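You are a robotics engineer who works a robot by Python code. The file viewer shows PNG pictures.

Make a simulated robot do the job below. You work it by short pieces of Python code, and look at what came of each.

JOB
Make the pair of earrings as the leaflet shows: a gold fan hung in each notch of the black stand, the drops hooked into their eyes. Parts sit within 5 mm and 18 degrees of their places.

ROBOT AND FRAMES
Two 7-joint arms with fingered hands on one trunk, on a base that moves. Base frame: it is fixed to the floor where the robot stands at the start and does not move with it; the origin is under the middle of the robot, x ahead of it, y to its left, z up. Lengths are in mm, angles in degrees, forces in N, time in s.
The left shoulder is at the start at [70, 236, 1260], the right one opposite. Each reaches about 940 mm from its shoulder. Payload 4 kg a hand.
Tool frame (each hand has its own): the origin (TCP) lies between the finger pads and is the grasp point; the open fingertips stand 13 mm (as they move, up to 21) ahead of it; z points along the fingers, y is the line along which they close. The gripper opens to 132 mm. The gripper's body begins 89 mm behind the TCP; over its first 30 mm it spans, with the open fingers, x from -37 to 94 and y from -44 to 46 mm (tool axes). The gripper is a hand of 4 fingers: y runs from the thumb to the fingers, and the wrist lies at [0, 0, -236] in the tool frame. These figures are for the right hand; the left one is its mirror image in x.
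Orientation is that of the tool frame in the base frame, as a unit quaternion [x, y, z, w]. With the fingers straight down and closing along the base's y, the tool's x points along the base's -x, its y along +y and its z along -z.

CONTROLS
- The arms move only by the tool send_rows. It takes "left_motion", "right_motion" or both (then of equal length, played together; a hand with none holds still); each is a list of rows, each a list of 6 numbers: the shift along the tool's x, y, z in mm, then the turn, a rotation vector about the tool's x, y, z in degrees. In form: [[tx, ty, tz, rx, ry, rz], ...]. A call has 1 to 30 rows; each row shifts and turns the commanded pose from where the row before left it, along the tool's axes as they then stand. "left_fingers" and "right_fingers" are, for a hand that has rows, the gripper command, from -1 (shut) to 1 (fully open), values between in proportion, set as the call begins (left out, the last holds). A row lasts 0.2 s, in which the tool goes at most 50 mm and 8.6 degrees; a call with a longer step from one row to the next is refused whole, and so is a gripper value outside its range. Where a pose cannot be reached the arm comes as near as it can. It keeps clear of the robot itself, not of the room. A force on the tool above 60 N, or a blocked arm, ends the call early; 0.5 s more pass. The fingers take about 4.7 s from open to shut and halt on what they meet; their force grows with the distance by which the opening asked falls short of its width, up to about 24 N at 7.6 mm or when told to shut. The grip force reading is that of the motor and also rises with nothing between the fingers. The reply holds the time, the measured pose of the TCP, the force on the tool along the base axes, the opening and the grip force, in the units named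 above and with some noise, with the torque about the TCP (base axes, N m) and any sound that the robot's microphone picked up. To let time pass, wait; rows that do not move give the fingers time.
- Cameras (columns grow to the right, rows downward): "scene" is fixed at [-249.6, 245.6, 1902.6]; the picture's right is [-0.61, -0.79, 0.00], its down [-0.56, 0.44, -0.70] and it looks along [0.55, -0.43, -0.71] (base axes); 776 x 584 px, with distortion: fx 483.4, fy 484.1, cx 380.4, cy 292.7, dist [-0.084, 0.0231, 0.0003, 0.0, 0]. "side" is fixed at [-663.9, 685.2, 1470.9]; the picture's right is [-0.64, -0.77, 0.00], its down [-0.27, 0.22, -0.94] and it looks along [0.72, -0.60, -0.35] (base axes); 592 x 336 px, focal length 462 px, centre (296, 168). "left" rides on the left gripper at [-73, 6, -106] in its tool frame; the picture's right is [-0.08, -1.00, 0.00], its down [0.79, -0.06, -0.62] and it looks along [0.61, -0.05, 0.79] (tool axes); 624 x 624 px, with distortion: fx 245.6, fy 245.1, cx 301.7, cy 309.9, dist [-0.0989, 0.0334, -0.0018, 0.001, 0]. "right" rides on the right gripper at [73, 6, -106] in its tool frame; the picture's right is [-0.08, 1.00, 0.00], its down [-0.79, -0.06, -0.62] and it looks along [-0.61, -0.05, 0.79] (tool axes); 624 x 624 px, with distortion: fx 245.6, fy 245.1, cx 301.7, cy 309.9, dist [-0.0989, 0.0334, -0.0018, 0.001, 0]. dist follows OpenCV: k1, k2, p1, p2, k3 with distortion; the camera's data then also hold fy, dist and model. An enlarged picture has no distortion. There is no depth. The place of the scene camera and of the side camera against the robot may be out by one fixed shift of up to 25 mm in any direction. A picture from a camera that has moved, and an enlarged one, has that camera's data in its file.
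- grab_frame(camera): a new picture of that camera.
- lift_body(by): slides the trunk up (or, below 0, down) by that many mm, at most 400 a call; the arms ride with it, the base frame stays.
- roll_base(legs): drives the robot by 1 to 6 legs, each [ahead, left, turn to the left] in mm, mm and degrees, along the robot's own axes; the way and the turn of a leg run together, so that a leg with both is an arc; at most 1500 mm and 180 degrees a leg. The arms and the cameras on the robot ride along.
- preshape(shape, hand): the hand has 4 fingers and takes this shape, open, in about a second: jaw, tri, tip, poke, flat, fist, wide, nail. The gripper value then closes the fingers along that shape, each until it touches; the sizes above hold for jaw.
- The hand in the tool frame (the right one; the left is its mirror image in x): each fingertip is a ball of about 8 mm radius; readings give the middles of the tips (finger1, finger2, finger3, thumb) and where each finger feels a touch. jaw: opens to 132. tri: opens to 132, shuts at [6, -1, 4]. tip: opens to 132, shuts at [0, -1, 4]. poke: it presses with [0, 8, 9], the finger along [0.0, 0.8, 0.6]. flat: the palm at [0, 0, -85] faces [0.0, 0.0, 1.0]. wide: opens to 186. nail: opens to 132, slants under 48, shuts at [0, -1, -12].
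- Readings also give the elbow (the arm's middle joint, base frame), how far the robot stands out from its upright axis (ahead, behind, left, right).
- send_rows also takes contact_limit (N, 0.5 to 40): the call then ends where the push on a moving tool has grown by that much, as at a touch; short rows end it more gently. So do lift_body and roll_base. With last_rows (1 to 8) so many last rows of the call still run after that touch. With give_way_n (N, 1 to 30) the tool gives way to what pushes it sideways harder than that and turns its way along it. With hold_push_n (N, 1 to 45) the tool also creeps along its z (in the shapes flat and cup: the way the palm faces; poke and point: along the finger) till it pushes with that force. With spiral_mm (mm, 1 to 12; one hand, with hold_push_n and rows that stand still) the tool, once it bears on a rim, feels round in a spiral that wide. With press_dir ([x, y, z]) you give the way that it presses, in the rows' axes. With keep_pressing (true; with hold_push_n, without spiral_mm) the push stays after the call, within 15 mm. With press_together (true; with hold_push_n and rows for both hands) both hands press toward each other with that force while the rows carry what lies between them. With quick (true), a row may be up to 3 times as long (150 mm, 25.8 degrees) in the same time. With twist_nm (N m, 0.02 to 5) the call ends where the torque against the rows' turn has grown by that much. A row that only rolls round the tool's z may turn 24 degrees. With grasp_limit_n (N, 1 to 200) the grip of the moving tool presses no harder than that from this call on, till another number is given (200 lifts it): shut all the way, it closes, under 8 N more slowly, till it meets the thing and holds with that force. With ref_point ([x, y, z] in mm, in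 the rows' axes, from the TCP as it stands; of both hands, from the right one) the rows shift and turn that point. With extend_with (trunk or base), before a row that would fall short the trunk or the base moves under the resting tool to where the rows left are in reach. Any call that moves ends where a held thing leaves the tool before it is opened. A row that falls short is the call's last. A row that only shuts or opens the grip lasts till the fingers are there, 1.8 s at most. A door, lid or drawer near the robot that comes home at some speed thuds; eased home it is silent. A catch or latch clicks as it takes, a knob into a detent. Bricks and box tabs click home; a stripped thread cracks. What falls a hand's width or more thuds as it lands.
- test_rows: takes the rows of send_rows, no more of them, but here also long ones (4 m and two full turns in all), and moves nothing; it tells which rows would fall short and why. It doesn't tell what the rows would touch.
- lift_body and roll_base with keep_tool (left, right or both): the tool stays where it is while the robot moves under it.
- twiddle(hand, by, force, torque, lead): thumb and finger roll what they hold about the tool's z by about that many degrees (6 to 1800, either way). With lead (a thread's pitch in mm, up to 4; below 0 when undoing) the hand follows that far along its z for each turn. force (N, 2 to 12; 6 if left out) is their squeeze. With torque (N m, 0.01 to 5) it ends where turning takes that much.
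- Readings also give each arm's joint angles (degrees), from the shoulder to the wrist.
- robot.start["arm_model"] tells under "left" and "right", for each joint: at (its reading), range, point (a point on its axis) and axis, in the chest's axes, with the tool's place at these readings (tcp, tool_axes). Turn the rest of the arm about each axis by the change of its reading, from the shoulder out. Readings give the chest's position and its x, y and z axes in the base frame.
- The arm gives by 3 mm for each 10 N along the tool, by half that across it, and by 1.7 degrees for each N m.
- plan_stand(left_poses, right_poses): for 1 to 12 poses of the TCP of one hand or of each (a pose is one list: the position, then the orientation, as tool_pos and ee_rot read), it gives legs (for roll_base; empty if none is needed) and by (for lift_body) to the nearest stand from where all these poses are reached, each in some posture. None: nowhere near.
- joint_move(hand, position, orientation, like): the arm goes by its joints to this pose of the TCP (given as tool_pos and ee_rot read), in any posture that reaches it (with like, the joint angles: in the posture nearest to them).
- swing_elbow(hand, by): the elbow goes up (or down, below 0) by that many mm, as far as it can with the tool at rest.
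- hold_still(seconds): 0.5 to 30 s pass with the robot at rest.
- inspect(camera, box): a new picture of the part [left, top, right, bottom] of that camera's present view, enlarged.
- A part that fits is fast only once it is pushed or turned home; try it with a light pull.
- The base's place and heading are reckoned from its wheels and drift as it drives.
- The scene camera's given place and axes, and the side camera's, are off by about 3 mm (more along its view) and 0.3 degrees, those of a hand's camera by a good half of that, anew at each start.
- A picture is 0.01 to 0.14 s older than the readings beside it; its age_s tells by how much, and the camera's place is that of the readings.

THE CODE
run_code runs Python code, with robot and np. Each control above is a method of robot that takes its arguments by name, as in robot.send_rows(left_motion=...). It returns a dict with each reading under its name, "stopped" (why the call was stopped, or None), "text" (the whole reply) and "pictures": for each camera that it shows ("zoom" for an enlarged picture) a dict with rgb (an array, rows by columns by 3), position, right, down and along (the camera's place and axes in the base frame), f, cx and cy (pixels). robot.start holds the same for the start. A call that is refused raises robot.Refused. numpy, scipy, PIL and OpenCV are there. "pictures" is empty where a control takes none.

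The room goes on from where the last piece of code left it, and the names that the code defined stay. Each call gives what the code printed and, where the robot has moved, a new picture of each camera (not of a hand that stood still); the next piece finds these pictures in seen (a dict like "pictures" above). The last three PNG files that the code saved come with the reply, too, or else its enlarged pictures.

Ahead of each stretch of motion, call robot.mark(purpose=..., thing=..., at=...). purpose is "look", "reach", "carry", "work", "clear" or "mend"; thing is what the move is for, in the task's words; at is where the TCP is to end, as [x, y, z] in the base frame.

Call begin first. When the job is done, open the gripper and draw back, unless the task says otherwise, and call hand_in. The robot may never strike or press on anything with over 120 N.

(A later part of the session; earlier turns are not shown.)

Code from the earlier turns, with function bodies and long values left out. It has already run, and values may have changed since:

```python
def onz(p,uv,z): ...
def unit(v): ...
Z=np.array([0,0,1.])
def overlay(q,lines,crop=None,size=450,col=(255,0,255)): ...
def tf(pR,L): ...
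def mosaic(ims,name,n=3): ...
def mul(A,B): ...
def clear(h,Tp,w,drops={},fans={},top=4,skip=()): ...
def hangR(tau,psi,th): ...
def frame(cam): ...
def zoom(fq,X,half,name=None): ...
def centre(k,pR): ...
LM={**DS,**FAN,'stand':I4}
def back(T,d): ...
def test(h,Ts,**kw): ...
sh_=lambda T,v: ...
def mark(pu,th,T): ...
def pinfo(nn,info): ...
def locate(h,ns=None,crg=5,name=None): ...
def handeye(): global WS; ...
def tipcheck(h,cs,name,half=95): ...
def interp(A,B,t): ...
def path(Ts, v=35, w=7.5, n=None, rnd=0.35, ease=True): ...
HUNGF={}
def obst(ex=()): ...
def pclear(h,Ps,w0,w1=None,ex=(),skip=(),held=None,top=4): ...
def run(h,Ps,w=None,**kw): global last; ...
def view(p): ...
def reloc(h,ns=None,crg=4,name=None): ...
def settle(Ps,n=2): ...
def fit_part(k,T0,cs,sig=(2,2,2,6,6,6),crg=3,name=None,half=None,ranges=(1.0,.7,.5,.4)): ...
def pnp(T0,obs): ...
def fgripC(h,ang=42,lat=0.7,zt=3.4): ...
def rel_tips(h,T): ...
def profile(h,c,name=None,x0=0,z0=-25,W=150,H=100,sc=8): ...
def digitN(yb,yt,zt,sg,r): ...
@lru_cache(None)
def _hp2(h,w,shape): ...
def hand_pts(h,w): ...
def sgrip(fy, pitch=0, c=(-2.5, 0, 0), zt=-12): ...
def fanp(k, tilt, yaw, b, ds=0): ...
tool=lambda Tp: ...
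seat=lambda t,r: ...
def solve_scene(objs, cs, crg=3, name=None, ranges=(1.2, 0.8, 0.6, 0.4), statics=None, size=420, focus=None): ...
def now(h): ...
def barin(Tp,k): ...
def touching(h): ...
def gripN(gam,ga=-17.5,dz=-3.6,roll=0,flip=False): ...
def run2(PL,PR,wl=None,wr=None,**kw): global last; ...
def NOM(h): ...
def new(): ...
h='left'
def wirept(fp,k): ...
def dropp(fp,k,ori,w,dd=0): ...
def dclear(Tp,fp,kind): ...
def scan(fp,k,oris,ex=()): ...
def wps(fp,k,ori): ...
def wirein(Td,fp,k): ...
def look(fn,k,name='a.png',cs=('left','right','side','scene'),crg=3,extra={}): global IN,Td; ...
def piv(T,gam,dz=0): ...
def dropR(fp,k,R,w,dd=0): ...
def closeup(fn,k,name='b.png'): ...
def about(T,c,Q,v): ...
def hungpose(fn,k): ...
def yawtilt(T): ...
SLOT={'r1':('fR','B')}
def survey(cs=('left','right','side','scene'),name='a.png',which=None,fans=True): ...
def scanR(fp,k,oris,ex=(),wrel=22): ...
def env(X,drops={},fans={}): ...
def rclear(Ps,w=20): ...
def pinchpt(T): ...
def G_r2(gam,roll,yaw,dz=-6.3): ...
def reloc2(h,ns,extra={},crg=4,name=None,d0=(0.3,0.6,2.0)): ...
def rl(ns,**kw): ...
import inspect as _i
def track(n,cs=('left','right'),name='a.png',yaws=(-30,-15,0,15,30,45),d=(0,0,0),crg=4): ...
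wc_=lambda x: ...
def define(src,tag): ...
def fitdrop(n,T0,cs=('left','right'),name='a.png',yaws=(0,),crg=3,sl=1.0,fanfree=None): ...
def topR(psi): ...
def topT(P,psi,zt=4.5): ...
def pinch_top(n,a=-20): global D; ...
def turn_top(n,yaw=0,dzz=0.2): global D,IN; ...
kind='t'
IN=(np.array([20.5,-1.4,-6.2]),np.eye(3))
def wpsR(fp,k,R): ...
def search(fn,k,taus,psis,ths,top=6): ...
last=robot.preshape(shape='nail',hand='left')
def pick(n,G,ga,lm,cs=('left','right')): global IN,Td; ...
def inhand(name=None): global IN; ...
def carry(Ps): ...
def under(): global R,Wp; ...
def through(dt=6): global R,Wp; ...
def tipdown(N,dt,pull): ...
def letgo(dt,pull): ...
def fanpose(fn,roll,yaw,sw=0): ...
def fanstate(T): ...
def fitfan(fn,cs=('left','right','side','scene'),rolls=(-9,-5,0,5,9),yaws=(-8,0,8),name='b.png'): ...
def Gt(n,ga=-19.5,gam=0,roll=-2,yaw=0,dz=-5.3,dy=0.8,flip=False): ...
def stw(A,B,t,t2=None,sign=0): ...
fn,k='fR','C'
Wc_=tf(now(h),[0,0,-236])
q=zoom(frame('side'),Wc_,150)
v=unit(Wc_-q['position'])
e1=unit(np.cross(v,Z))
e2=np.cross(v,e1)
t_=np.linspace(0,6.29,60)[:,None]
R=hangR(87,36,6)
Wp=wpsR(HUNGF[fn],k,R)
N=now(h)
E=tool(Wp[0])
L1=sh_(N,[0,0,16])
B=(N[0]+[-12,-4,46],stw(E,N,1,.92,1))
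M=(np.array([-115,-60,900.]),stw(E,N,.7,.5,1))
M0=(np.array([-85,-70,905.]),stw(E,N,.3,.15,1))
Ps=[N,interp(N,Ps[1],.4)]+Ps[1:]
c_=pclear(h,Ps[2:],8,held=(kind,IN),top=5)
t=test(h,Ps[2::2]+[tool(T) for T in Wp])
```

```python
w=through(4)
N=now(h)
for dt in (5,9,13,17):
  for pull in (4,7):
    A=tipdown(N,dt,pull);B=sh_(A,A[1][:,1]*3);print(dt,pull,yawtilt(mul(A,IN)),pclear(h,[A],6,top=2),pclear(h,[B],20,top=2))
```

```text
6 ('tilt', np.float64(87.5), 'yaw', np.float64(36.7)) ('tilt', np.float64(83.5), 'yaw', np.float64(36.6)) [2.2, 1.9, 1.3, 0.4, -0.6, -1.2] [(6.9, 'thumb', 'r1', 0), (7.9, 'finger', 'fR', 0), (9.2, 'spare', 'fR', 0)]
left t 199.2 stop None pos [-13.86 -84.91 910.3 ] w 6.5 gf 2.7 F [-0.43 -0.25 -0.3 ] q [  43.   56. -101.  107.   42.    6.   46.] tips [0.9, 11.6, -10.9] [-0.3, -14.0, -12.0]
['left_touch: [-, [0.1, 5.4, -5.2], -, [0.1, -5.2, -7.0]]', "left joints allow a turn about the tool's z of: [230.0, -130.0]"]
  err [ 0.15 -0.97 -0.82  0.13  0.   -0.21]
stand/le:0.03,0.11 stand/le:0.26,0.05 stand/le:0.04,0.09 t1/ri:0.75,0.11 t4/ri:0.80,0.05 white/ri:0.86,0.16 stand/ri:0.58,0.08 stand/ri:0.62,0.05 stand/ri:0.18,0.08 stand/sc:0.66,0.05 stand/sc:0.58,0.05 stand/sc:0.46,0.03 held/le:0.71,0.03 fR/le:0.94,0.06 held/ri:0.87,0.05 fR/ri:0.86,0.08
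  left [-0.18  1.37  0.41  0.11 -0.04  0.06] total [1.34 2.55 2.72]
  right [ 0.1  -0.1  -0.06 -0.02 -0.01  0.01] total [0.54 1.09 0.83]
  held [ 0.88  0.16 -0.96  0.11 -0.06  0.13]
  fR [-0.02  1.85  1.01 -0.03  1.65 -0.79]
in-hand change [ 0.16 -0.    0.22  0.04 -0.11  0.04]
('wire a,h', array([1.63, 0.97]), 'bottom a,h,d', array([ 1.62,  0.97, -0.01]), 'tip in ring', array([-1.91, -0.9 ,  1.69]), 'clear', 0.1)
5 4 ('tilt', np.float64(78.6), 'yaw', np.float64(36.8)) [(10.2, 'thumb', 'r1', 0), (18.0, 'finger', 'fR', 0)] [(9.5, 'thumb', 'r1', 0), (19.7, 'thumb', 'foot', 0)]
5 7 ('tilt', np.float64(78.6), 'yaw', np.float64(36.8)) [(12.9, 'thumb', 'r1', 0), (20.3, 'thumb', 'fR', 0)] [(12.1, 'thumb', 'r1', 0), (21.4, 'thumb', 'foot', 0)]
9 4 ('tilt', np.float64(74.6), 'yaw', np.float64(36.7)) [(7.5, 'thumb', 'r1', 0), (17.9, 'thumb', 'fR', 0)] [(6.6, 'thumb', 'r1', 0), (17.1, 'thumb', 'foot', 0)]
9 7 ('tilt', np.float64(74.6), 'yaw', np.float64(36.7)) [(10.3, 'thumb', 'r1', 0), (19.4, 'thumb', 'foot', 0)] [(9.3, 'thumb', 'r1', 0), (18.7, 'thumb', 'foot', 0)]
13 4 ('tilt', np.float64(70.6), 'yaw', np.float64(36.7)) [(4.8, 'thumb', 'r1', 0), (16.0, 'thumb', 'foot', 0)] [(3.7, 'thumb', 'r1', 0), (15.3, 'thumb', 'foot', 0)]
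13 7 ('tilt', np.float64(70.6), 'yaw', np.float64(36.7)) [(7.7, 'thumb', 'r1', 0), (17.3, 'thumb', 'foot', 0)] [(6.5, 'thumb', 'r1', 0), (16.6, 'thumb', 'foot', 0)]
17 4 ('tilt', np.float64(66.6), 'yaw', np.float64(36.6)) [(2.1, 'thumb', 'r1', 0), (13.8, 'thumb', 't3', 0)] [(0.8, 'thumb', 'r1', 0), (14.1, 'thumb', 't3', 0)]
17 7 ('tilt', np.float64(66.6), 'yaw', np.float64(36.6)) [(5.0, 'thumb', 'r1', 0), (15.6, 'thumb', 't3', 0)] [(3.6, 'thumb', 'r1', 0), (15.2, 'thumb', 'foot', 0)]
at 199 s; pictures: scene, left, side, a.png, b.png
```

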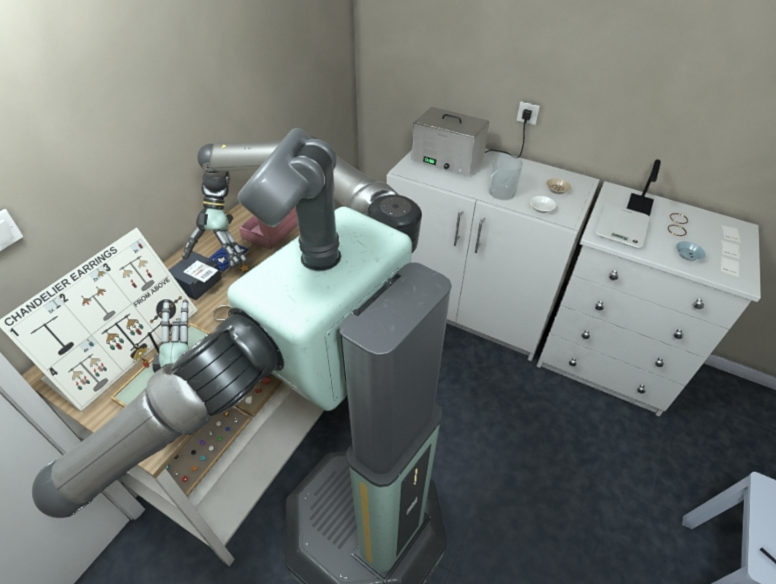

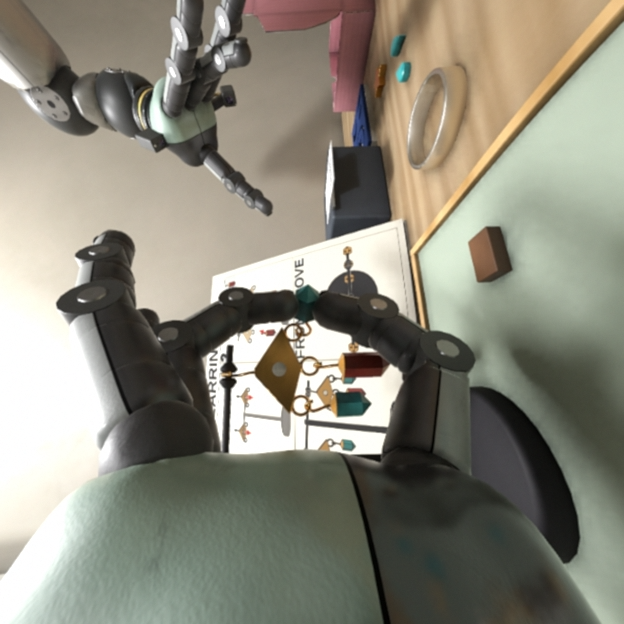

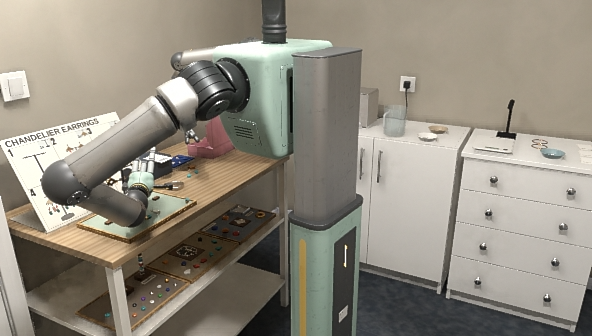

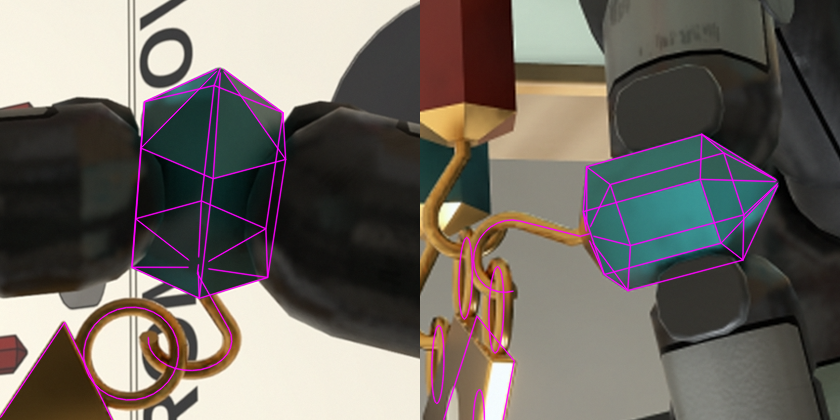

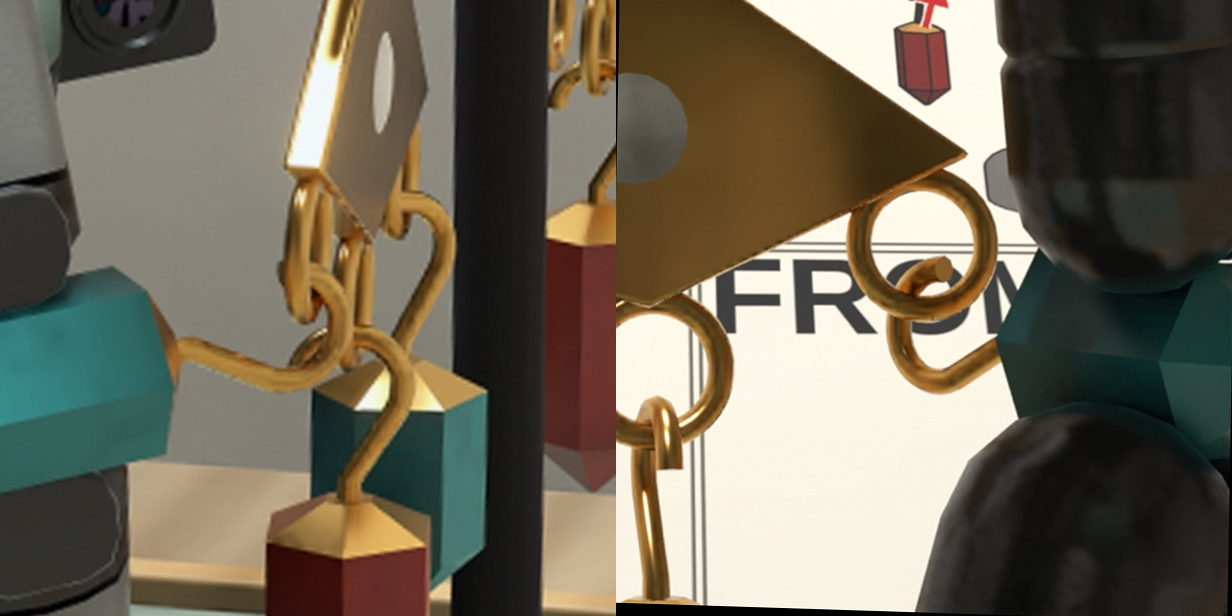

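```python
def letgo(dt,pull,extra=(0,0,0)):
    new();N=now(h);A=sh_(tipdown(N,dt,pull),extra)
    run(h,path([N,A],v=3.5,w=4),grasp_limit_n=3)
    new();N=now(h);B=sh_(N,N[1][:,1]*3);mark('clear','teal drop',back(B,32))
    run(h,[N,N,interp(N,B,.3),interp(N,B,.7),B,B],20)
    closeup(fn,k);zoom(frame('right'),wirept(HUNGF[fn],k)-[10,0,5],55,'a.png')
letgo(15,6,(0,1.0,-1.2))
```

```text
left t 200.9 stop None pos [-18.12 -82.25 906.59] w 6.5 gf 2.7 F [ 0.17  0.15 -0.5 ] q [  44.   55. -104.  107.   44.    7.   31.] tips [0.9, 11.6, -10.9] [-0.3, -14.0, -12.0]
['left_touch: [-, [-0.2, 5.6, -4.8], -, [-1.0, -5.7, -6.8]]', "left joints allow a turn about the tool's z of: [210.0, -150.0]"]
  err [ 0.95  1.28  0.91 -0.25  0.36  0.25]
left t 203.1 stop None pos [-19.74 -83.51 908.73] w 18.9 gf 0.0 F [0.63 0.71 0.6 ] q [  44.   55. -104.  107.   44.    6.   31.] tips [-0.4, 18.2, -11.2] [0.3, -19.6, -12.2]
["left joints allow a turn about the tool's z of: [210.0, -150.0]"]
  err [-1.13 -0.25  0.09  0.   -0.04  0.06]
at 203 s; pictures: scene, left, side, b.png, a.png
```

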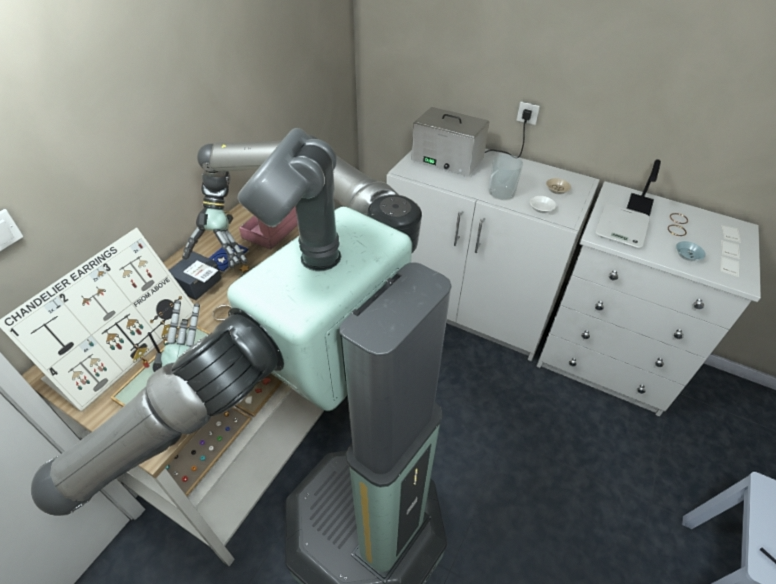

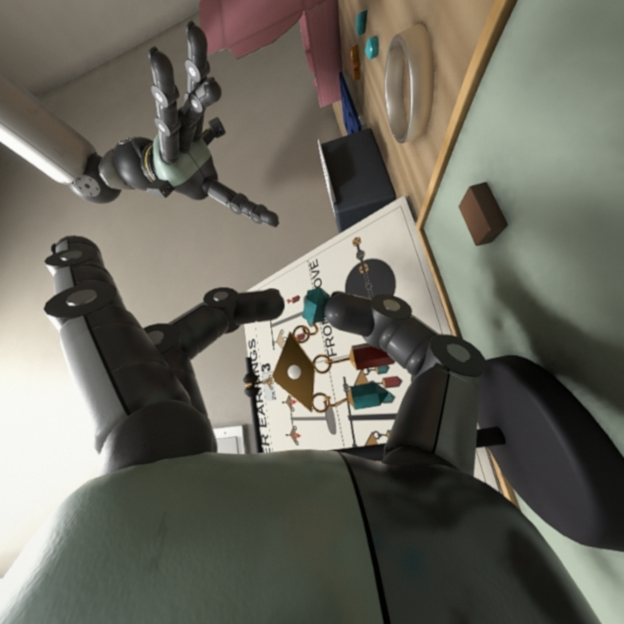

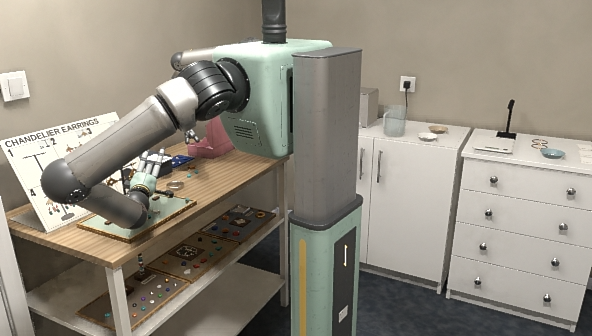

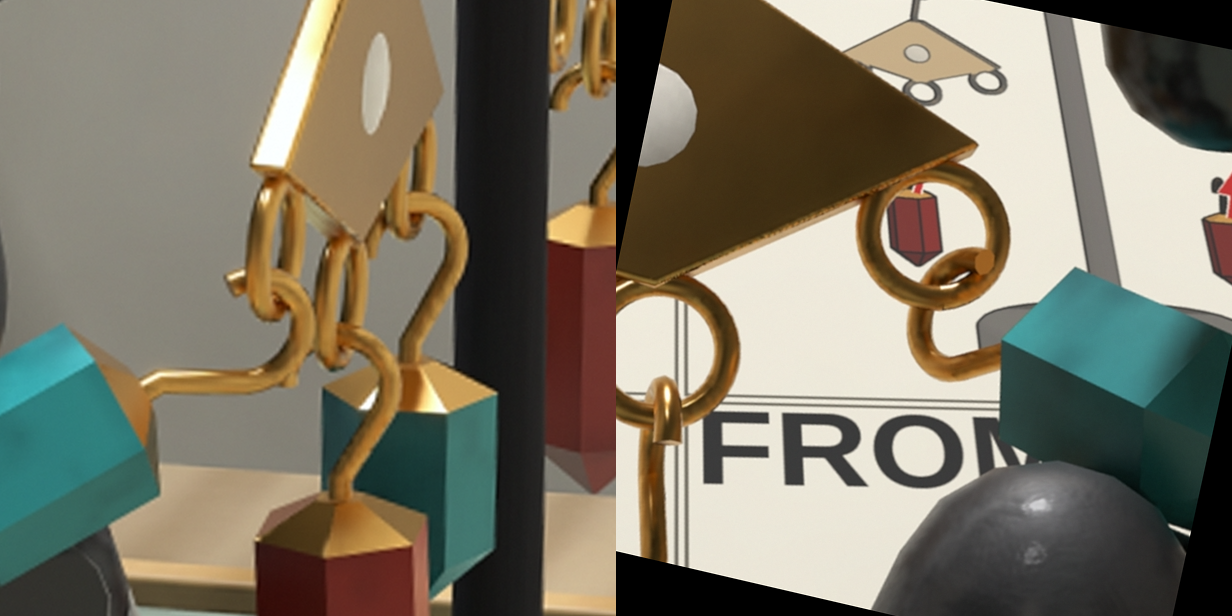

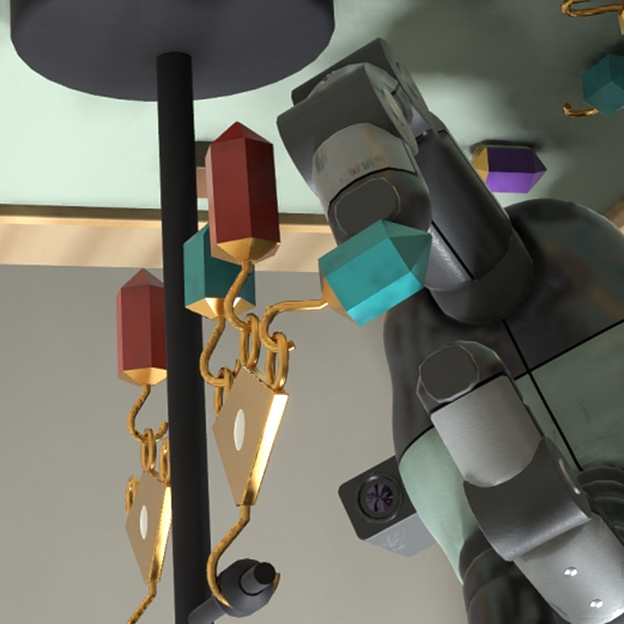

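```python
def slip():
    new();N=now(h);A=sh_(back(N,4),[0,0,-7]);B=sh_(back(N,22),[-3,0,-8])
    Ps=path([N,A,B],v=5);c_=pclear(h,Ps,20,top=4);print(len(Ps),c_);assert min(c[0] for c in c_ if c[2][0] not in 'rt')>2
    mark('clear','teal drop',B);run(h,Ps)
    zoom(frame('right'),wirept(HUNGF[fn],k)-[5,0,5],55,'a.png')
slip()
```

```text
9 [(3.7, 'thumb', 'r1', 0), (7.9, 'thumb', 'foot', 4), (16.6, 'thumb', 't3', 0), (18.1, 'palm', 't1', 8)]
left t 205.2 stop None pos [-34.04 -63.79 900.33] w 18.9 gf 0.0 F [ 0.01  0.54 -1.2 ] q [  42.   57. -105.  108.   46.    9.   30.] tips [-0.4, 18.2, -11.2] [0.3, -19.6, -12.2]
["left joints allow a turn about the tool's z of: [210.0, -150.0]"]
  err [ 2.15 -0.91 -0.64 -0.    0.   -0.11]
at 205 s; pictures: scene, left, side, a.png
```

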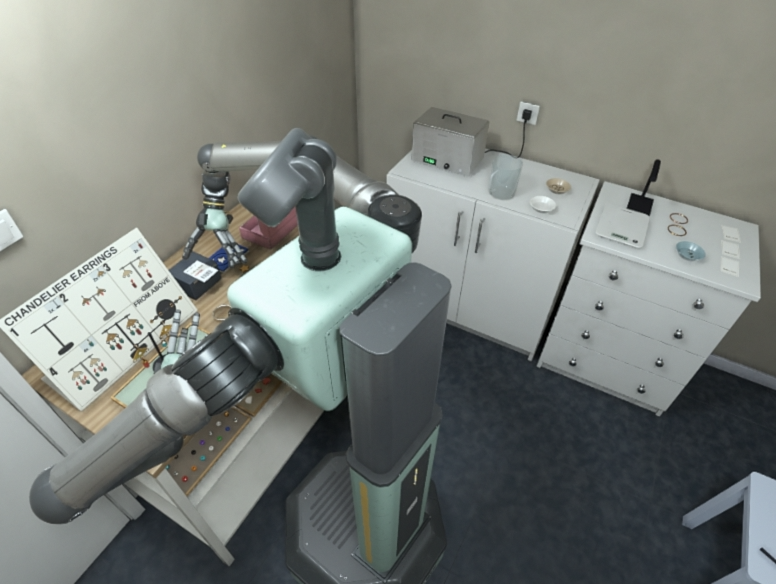

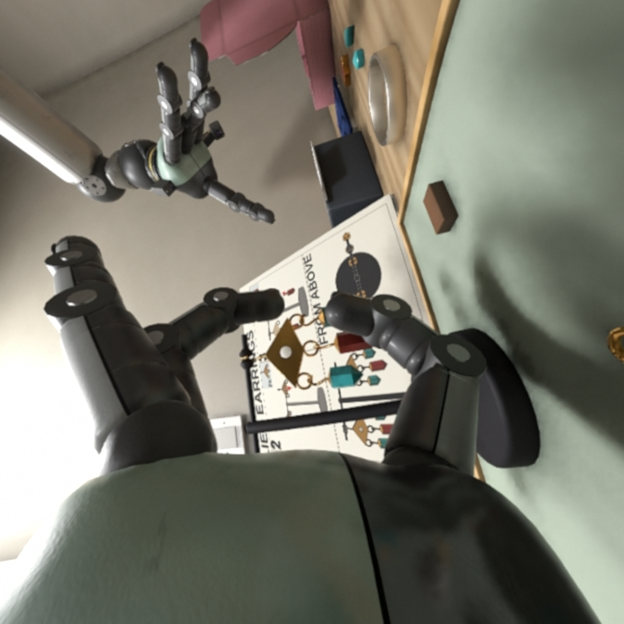

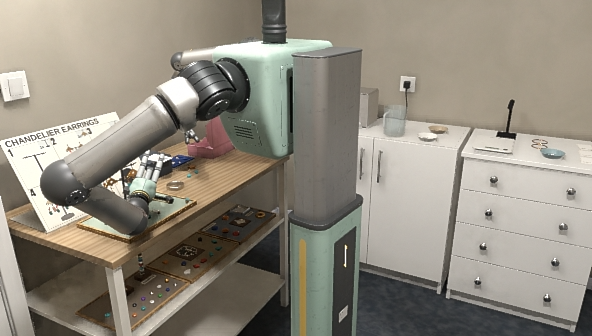

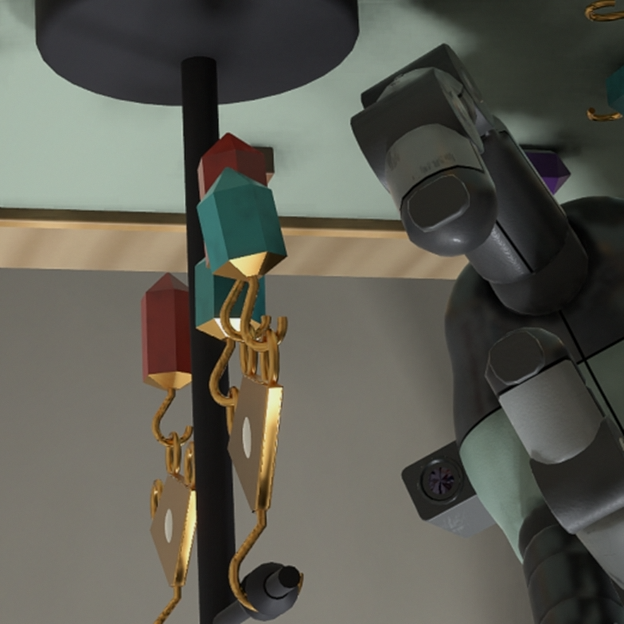

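```python
SLOT['t2']=('fR','C')
new();solve_scene({},['left','right']);fitfan('fR',rolls=(-3,0,3),yaws=(-8,0,8))
O=solve_scene({'fR':('f',HUNGF['fR'],(1,1,1,3,3,3))},['left','right','side','scene'],crg=1.5);HUNGF['fR']=O['fR'];print(fanstate(O['fR']))
survey(fans=False,cs=('left','right'),which=['t3','r1','t2'])
```

```text
stand/le:0.22,0.05 stand/le:0.40,0.05 stand/le:0.17,0.08 t1/ri:0.65,0.13 t4/ri:0.79,0.05 white/ri:0.95,0.13 stand/ri:0.59,0.08 stand/ri:0.64,0.06 stand/ri:0.19,0.1
  left [-1.68 -2.59 -0.98 -0.05 -0.01  0.03] total [-1.32  0.85  1.78]
  right [-0.    0.04 -0.03 -0.02 -0.02 -0.  ] total [0.51 1.14 0.91]
fR [  0.79 -45.15 924.51] ('yaw', np.float64(4.9), 'lean', np.float64(-0.4), 'swing', np.float64(0.0)) fR/le:0.94,0.1 fR/ri:0.85,0.1 fR/si:0.74,0.08 fR/sc:0.77,0.07
stand/le:0.18,0.06 stand/le:0.43,0.05 stand/le:0.18,0.08 t1/ri:0.66,0.14 t4/ri:0.78,0.05 white/ri:0.95,0.12 stand/ri:0.60,0.08 stand/ri:0.64,0.08 stand/ri:0.18,0.14 stand/si:0.43,0.05 stand/si:0.37,0.05 stand/si:0.13,0.06 stand/sc:0.72,0.05 stand/sc:0.68,0.05 stand/sc:0.52,0.03 fR/le:0.95,0.06 fR/ri:0.87,0.08 fR/si:0.72,0.06 fR/sc:0.76,0.05
  left [ 0.83  0.13  0.41 -0.01 -0.01  0.07] total [-0.41  0.94  2.2 ]
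  right [-0.05 -0.04 -0.04  0.04 -0.01 -0.07] total [0.09 0.98 0.7 ]
  fR [ 0.15  0.18  0.13 -0.01 -0.08  0.05]
('yaw', np.float64(4.9), 'lean', np.float64(-0.4), 'swing', np.float64(-0.1))
t3 [ -1.01 -24.67 908.43] ('tilt', np.float64(1.1), 'yaw', np.float64(41.5)) t3/le:0.90,0.04 t3/ri:0.79,0.08
r1 [  0.61 -45.09 901.58] ('tilt', np.float64(0.4), 'yaw', np.float64(6.3)) r1/le:0.67,0.05 r1/ri:0.75,0.05
t2 [  2.5  -64.53 908.87] ('tilt', np.float64(2.6), 'yaw', np.float64(46.9)) t2/le:0.62,0.07 t2/ri:0.97,0.05
at 207 s; pictures: b.png, a.png
```

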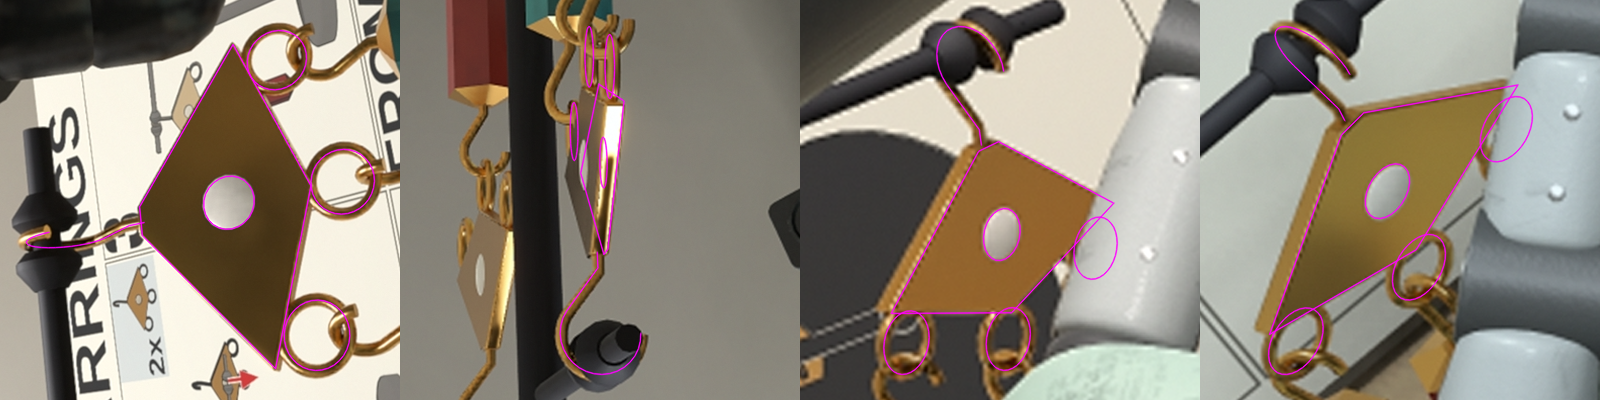

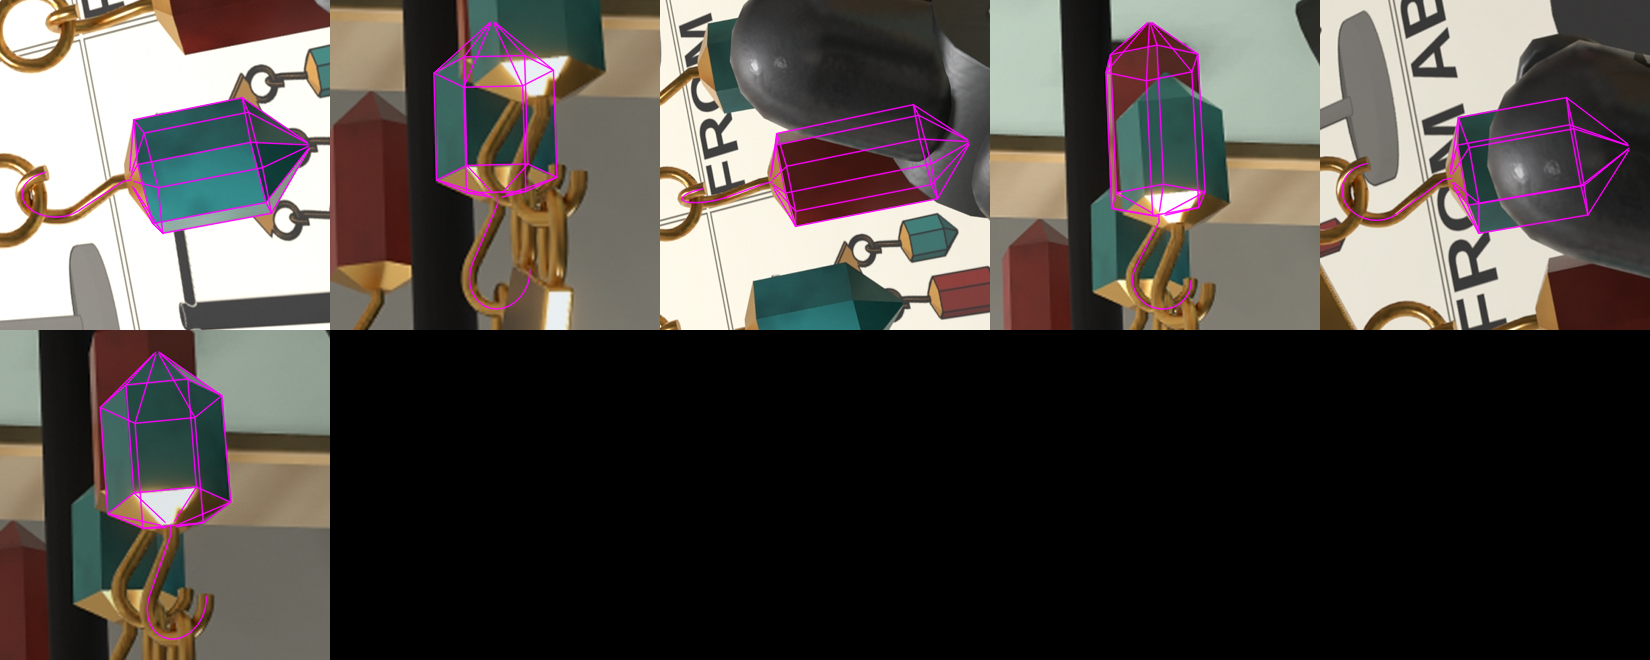

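```python
new();fn,k='fL','C'
for a_ in (18,19.5):
    IN=(np.array([a_,-1.3,-5.3]),np.eye(3));search(fn,k,(82,85,88,91),(28,32,36),(-3,3,10,18),top=4);print()
for ga in (-18,-19.5):
  for dz in (-6,-7):
    for yaw in (0,-8):
        print(ga,dz,yaw,clear(h,Gt('t4',ga,0,-2,yaw=yaw,dz=dz,dy=1.5),16,*obst(['t4']),top=5),clear(h,Gt('t4',ga,0,-2,yaw=yaw,dz=dz,dy=1.5),16,{'t4':LM['t4']},{},top=4)[:0])
zoom(frame('right'),centre('t',LM['t4']),40,'a.png');
```

```text
4.800000000000001 (88, 32, -3) [1.8, 1.6, 1.1] [(5.0, 'spare', 'fL', 0), (5.1, 'spare', 'bar', 0), (5.8, 'thumb', 'r2', 1)]
4.5 (85, 36, -3) [1.6, 1.5, 0.9] [(4.9, 'thumb', 'r2', 1), (5.8, 'spare', 'fL', 0), (6.2, 'finger', 'fL', 0)]
4.199999999999999 (85, 36, 3) [1.6, 1.4, 0.9] [(4.3, 'spare', 'fL', 0), (5.0, 'thumb', 'r2', 1), (5.6, 'finger', 'fL', 0)]
4.199999999999999 (88, 36, -3) [1.6, 1.4, 0.9] [(5.3, 'spare', 'fL', 0), (5.8, 'finger', 'fL', 0), (6.2, 'spare', 'bar', 0)]

4.800000000000001 (85, 32, -3) [1.8, 1.6, 1.1] [(5.2, 'thumb', 'r2', 1), (5.4, 'spare', 'fL', 0), (7.0, 'spare', 'bar', 0)]
4.800000000000001 (88, 32, -3) [1.8, 1.6, 1.1] [(4.9, 'spare', 'fL', 0), (5.6, 'spare', 'bar', 0), (7.3, 'finger', 'fL', 0)]
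4.5 (82, 36, 3) [1.6, 1.5, 0.9] [(4.5, 'thumb', 'r2', 1), (5.8, 'spare', 'fL', 0), (7.2, 'finger', 'fL', 0)]
4.5 (85, 36, -3) [1.6, 1.5, 0.9] [(6.1, 'spare', 'fL', 0), (6.4, 'thumb', 'r2', 1), (7.4, 'finger', 'fL', 0)]

-18 -6 0 [(-3.7, 'spare', 'floor'), (0.2, 'thumb', 'rim'), (3.1, 'thumb', 'floor'), (4.0, 'finger', 'floor'), (5.6, 'spare', 'table')] []
-18 -6 -8 [(-3.7, 'spare', 'floor'), (0.6, 'thumb', 'rim'), (3.1, 'thumb', 'floor'), (4.0, 'finger', 'floor'), (5.6, 'spare', 'table')] []
-18 -7 0 [(-2.7, 'spare', 'floor'), (1.2, 'thumb', 'rim'), (4.1, 'thumb', 'floor'), (5.0, 'finger', 'floor'), (6.6, 'spare', 'table')] []
-18 -7 -8 [(-2.7, 'spare', 'floor'), (1.6, 'thumb', 'rim'), (4.1, 'thumb', 'floor'), (5.0, 'finger', 'floor'), (6.6, 'spare', 'table')] []
-19.5 -6 0 [(-3.7, 'spare', 'floor'), (-0.1, 'thumb', 'rim'), (3.1, 'thumb', 'floor'), (4.0, 'finger', 'floor'), (5.6, 'spare', 'table')] []
-19.5 -6 -8 [(-3.7, 'spare', 'floor'), (0.6, 'thumb', 'rim'), (3.1, 'thumb', 'floor'), (4.0, 'finger', 'floor'), (5.6, 'spare', 'table')] []
-19.5 -7 0 [(-2.7, 'spare', 'floor'), (0.8, 'thumb', 'rim'), (4.1, 'thumb', 'floor'), (5.0, 'finger', 'floor'), (6.6, 'spare', 'table')] []
-19.5 -7 -8 [(-2.7, 'spare', 'floor'), (1.5, 'thumb', 'rim'), (4.1, 'thumb', 'floor'), (5.0, 'finger', 'floor'), (6.6, 'spare', 'table')] []
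at 207 s; pictures: a.png
```

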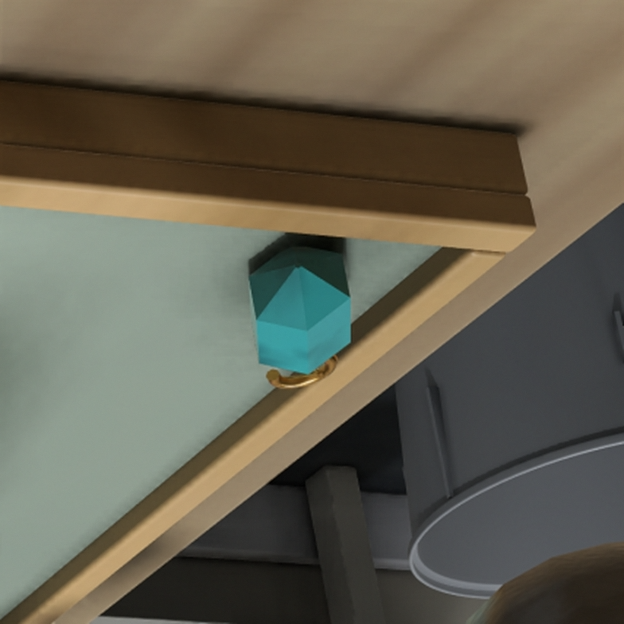

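```python
new();N=now(h);G=Gt('t4',-19,0,-2.5,yaw=-5,dz=-6.8,dy=1.8);Gp=sh_(G,[0,0,13])
A=(N[0]+[-18,0,12],stw(N,Gp,.08,.02,1))
M0=(np.array([-90,-75,912.]),stw(N,Gp,.4,.2,1));M=(np.array([-120,-105,900.]),stw(N,Gp,.8,.5,1));B=(Gp[0]+[0,0,30],stw(N,Gp,1,.92,1))
P1=path([N,A,M0,M,B,Gp],v=25,w=8.4,rnd=.4);c_=pclear(h,P1,20,top=6);t=test(h,P1[2::2]+P1[-1:]+[G]);print(len(P1),c_,t,rclear(P1))
assert t.startswith('every') and c_[0][0]>6
mark('reach','teal drop',G);run(h,settle(P1,2),15.8)
new();solve_scene({},['left','right']);print(rel_tips(h,LM['t4']))
tipcheck('left',['left','right'],'a.png')
```

```text
36 [(8.7, 'thumb', 'foot', 0), (9.1, 'thumb', 't4', 35), (10.9, 'spare', 'floor', 35), (12.2, 'finger', 't4', 35), (13.4, 'thumb', 'rim', 35), (16.7, 'thumb', 'floor', 35)] every row is in reach 89.0
left t 215.3 stop None pos [-140.08 -129.53  827.73] w 16.2 gf 0.1 F [-0.63  0.05 -0.3 ] q [ 100.    7. -125.  109.  -57.   -2. -132.] tips [0.4, 15.7, -10.3] [-0.3, -17.1, -11.5]
['left_mean force: [0.11, -0.18, -0.16]', 'right_mean force: [0.05, -0.02, -0.01]', "left joints allow a turn about the tool's z of: [50.0, -310.0]"]
  err [ 1.35 -2.98  0.34 -0.13  0.18 -0.08]
t4/le:0.95,0.03 t4/ri:0.82,0.03 purple/ri:0.92,0.05 stand/ri:0.60,0.06 stand/ri:0.65,0.08 stand/ri:0.20,0.09
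  left [ 2.    0.43  0.89  0.    0.   -0.02] total [-0.14  1.49  1.79]
  right [-0.98  0.86 -0.43 -0.01  0.03  0.08] total [-0.15  1.48  1.52]
[[-19.2   16.87 -19.35]
 [-17.08 -15.89 -19.05]]
at 215 s; pictures: scene, left, side, a.png
```

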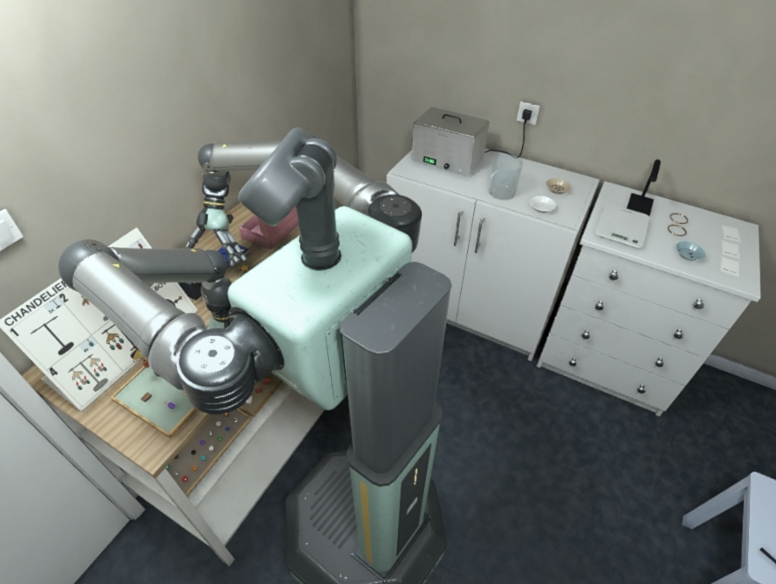

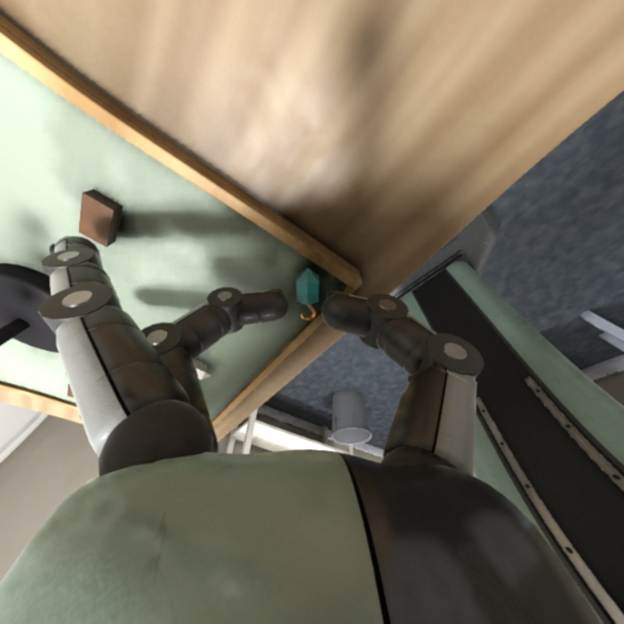

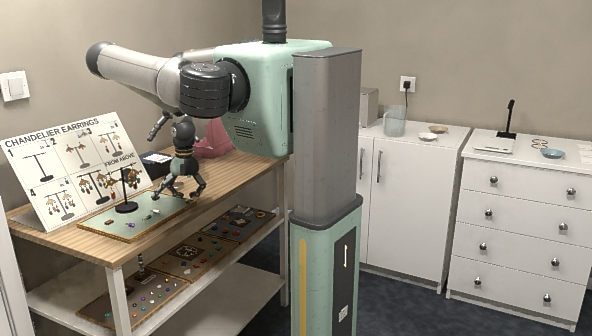

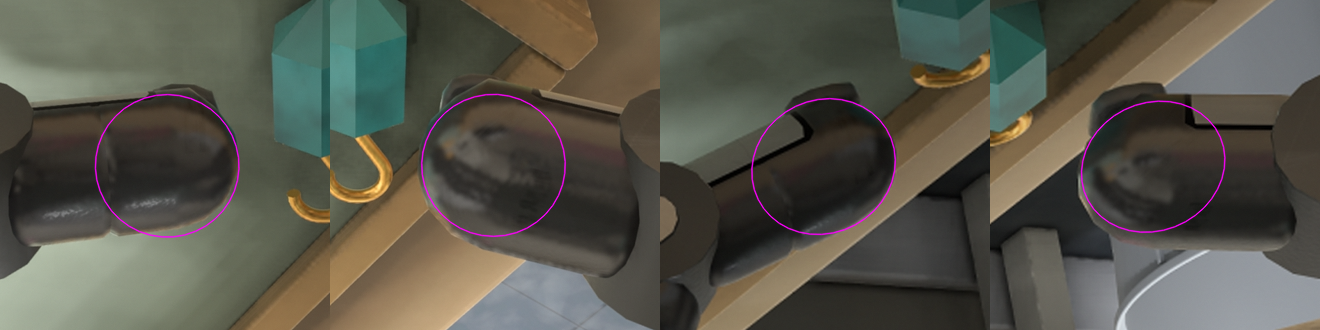

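```python
new()
fq=frame('left')
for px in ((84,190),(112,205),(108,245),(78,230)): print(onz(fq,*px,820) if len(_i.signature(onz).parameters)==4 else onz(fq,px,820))
print(tf(G,last['left_fingertips']),tf(G,np.array([[-23,91,-3.]])))
zoom(frame('right'),[-45,-100,825],50,'a.png');
```

```text
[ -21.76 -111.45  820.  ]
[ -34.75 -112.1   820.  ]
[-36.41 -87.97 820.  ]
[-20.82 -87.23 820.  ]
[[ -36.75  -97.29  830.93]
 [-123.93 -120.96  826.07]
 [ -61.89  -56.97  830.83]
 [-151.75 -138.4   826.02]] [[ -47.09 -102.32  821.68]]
at 215 s; pictures: a.png
```

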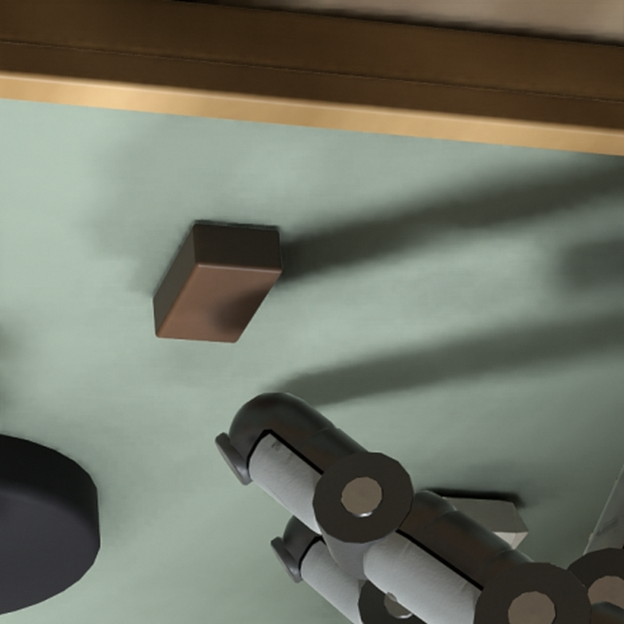

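```python
define(_i.getsource(pick).replace(">-7.0",">-7.9"),'pick')
G=Gt('t4',-19,0,-4,yaw=-2,dz=-7.0,dy=1.3)
pick('t4',G,-19.2,None,cs=('left',))
zoom(frame('right'),centre('t',LM['t4']),30,'b.png');
```

```text
left t 216.7 stop None pos [-135.76 -128.74  815.35] w 16.2 gf 0.0 F [-0.34  0.47  0.5 ] q [  99.    5. -126.  108.  -57.   -4. -129.] tips [0.4, 15.7, -10.3] [0.1, -17.6, -12.7]
["left joints allow a turn about the tool's z of: [50.0, -310.0]"]
  err [-0.28  1.31  0.16  0.12  0.35  0.22]
t4/le:0.93,0.03
  left [-0.85  0.61  0.21  0.01  0.02 -0.01] total [0.46 1.64 1.75]
[[-18.56  18.47  -6.65]
 [-17.58 -14.9   -6.79]]
left t 218.5 stop None pos [-136.5  -128.04  815.56] w 7.3 gf 3.0 F [-0.33  0.25  0.1 ] q [  99.    5. -126.  108.  -57.   -4. -129.] tips [-0.1, 10.7, -10.6] [-0.5, -13.4, -13.2]
['left_mean force: [0.17, -0.06, 0.19]', 'left_touch: [-, [0.3, 4.8, -5.0], -, [-0.2, -5.8, -6.9]]', 'right_mean force: [0.06, 0.07, 0.13]', "left joints allow a turn about the tool's z of: [50.0, -310.0]"]
  err [-0.05  0.16  0.03 -0.01 -0.01  0.  ]
fit t [ 0.1   2.1  -0.76 -1.91  0.05  2.14]
t/le:0.82,0.04
[[-18.58  11.87  -5.44]
 [-18.96 -12.31  -7.21]]
IN [18.44 -1.38 -5.48  1.97 -0.29 -0.09]
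at 219 s; pictures: scene, left, side, a.png, b.png
```

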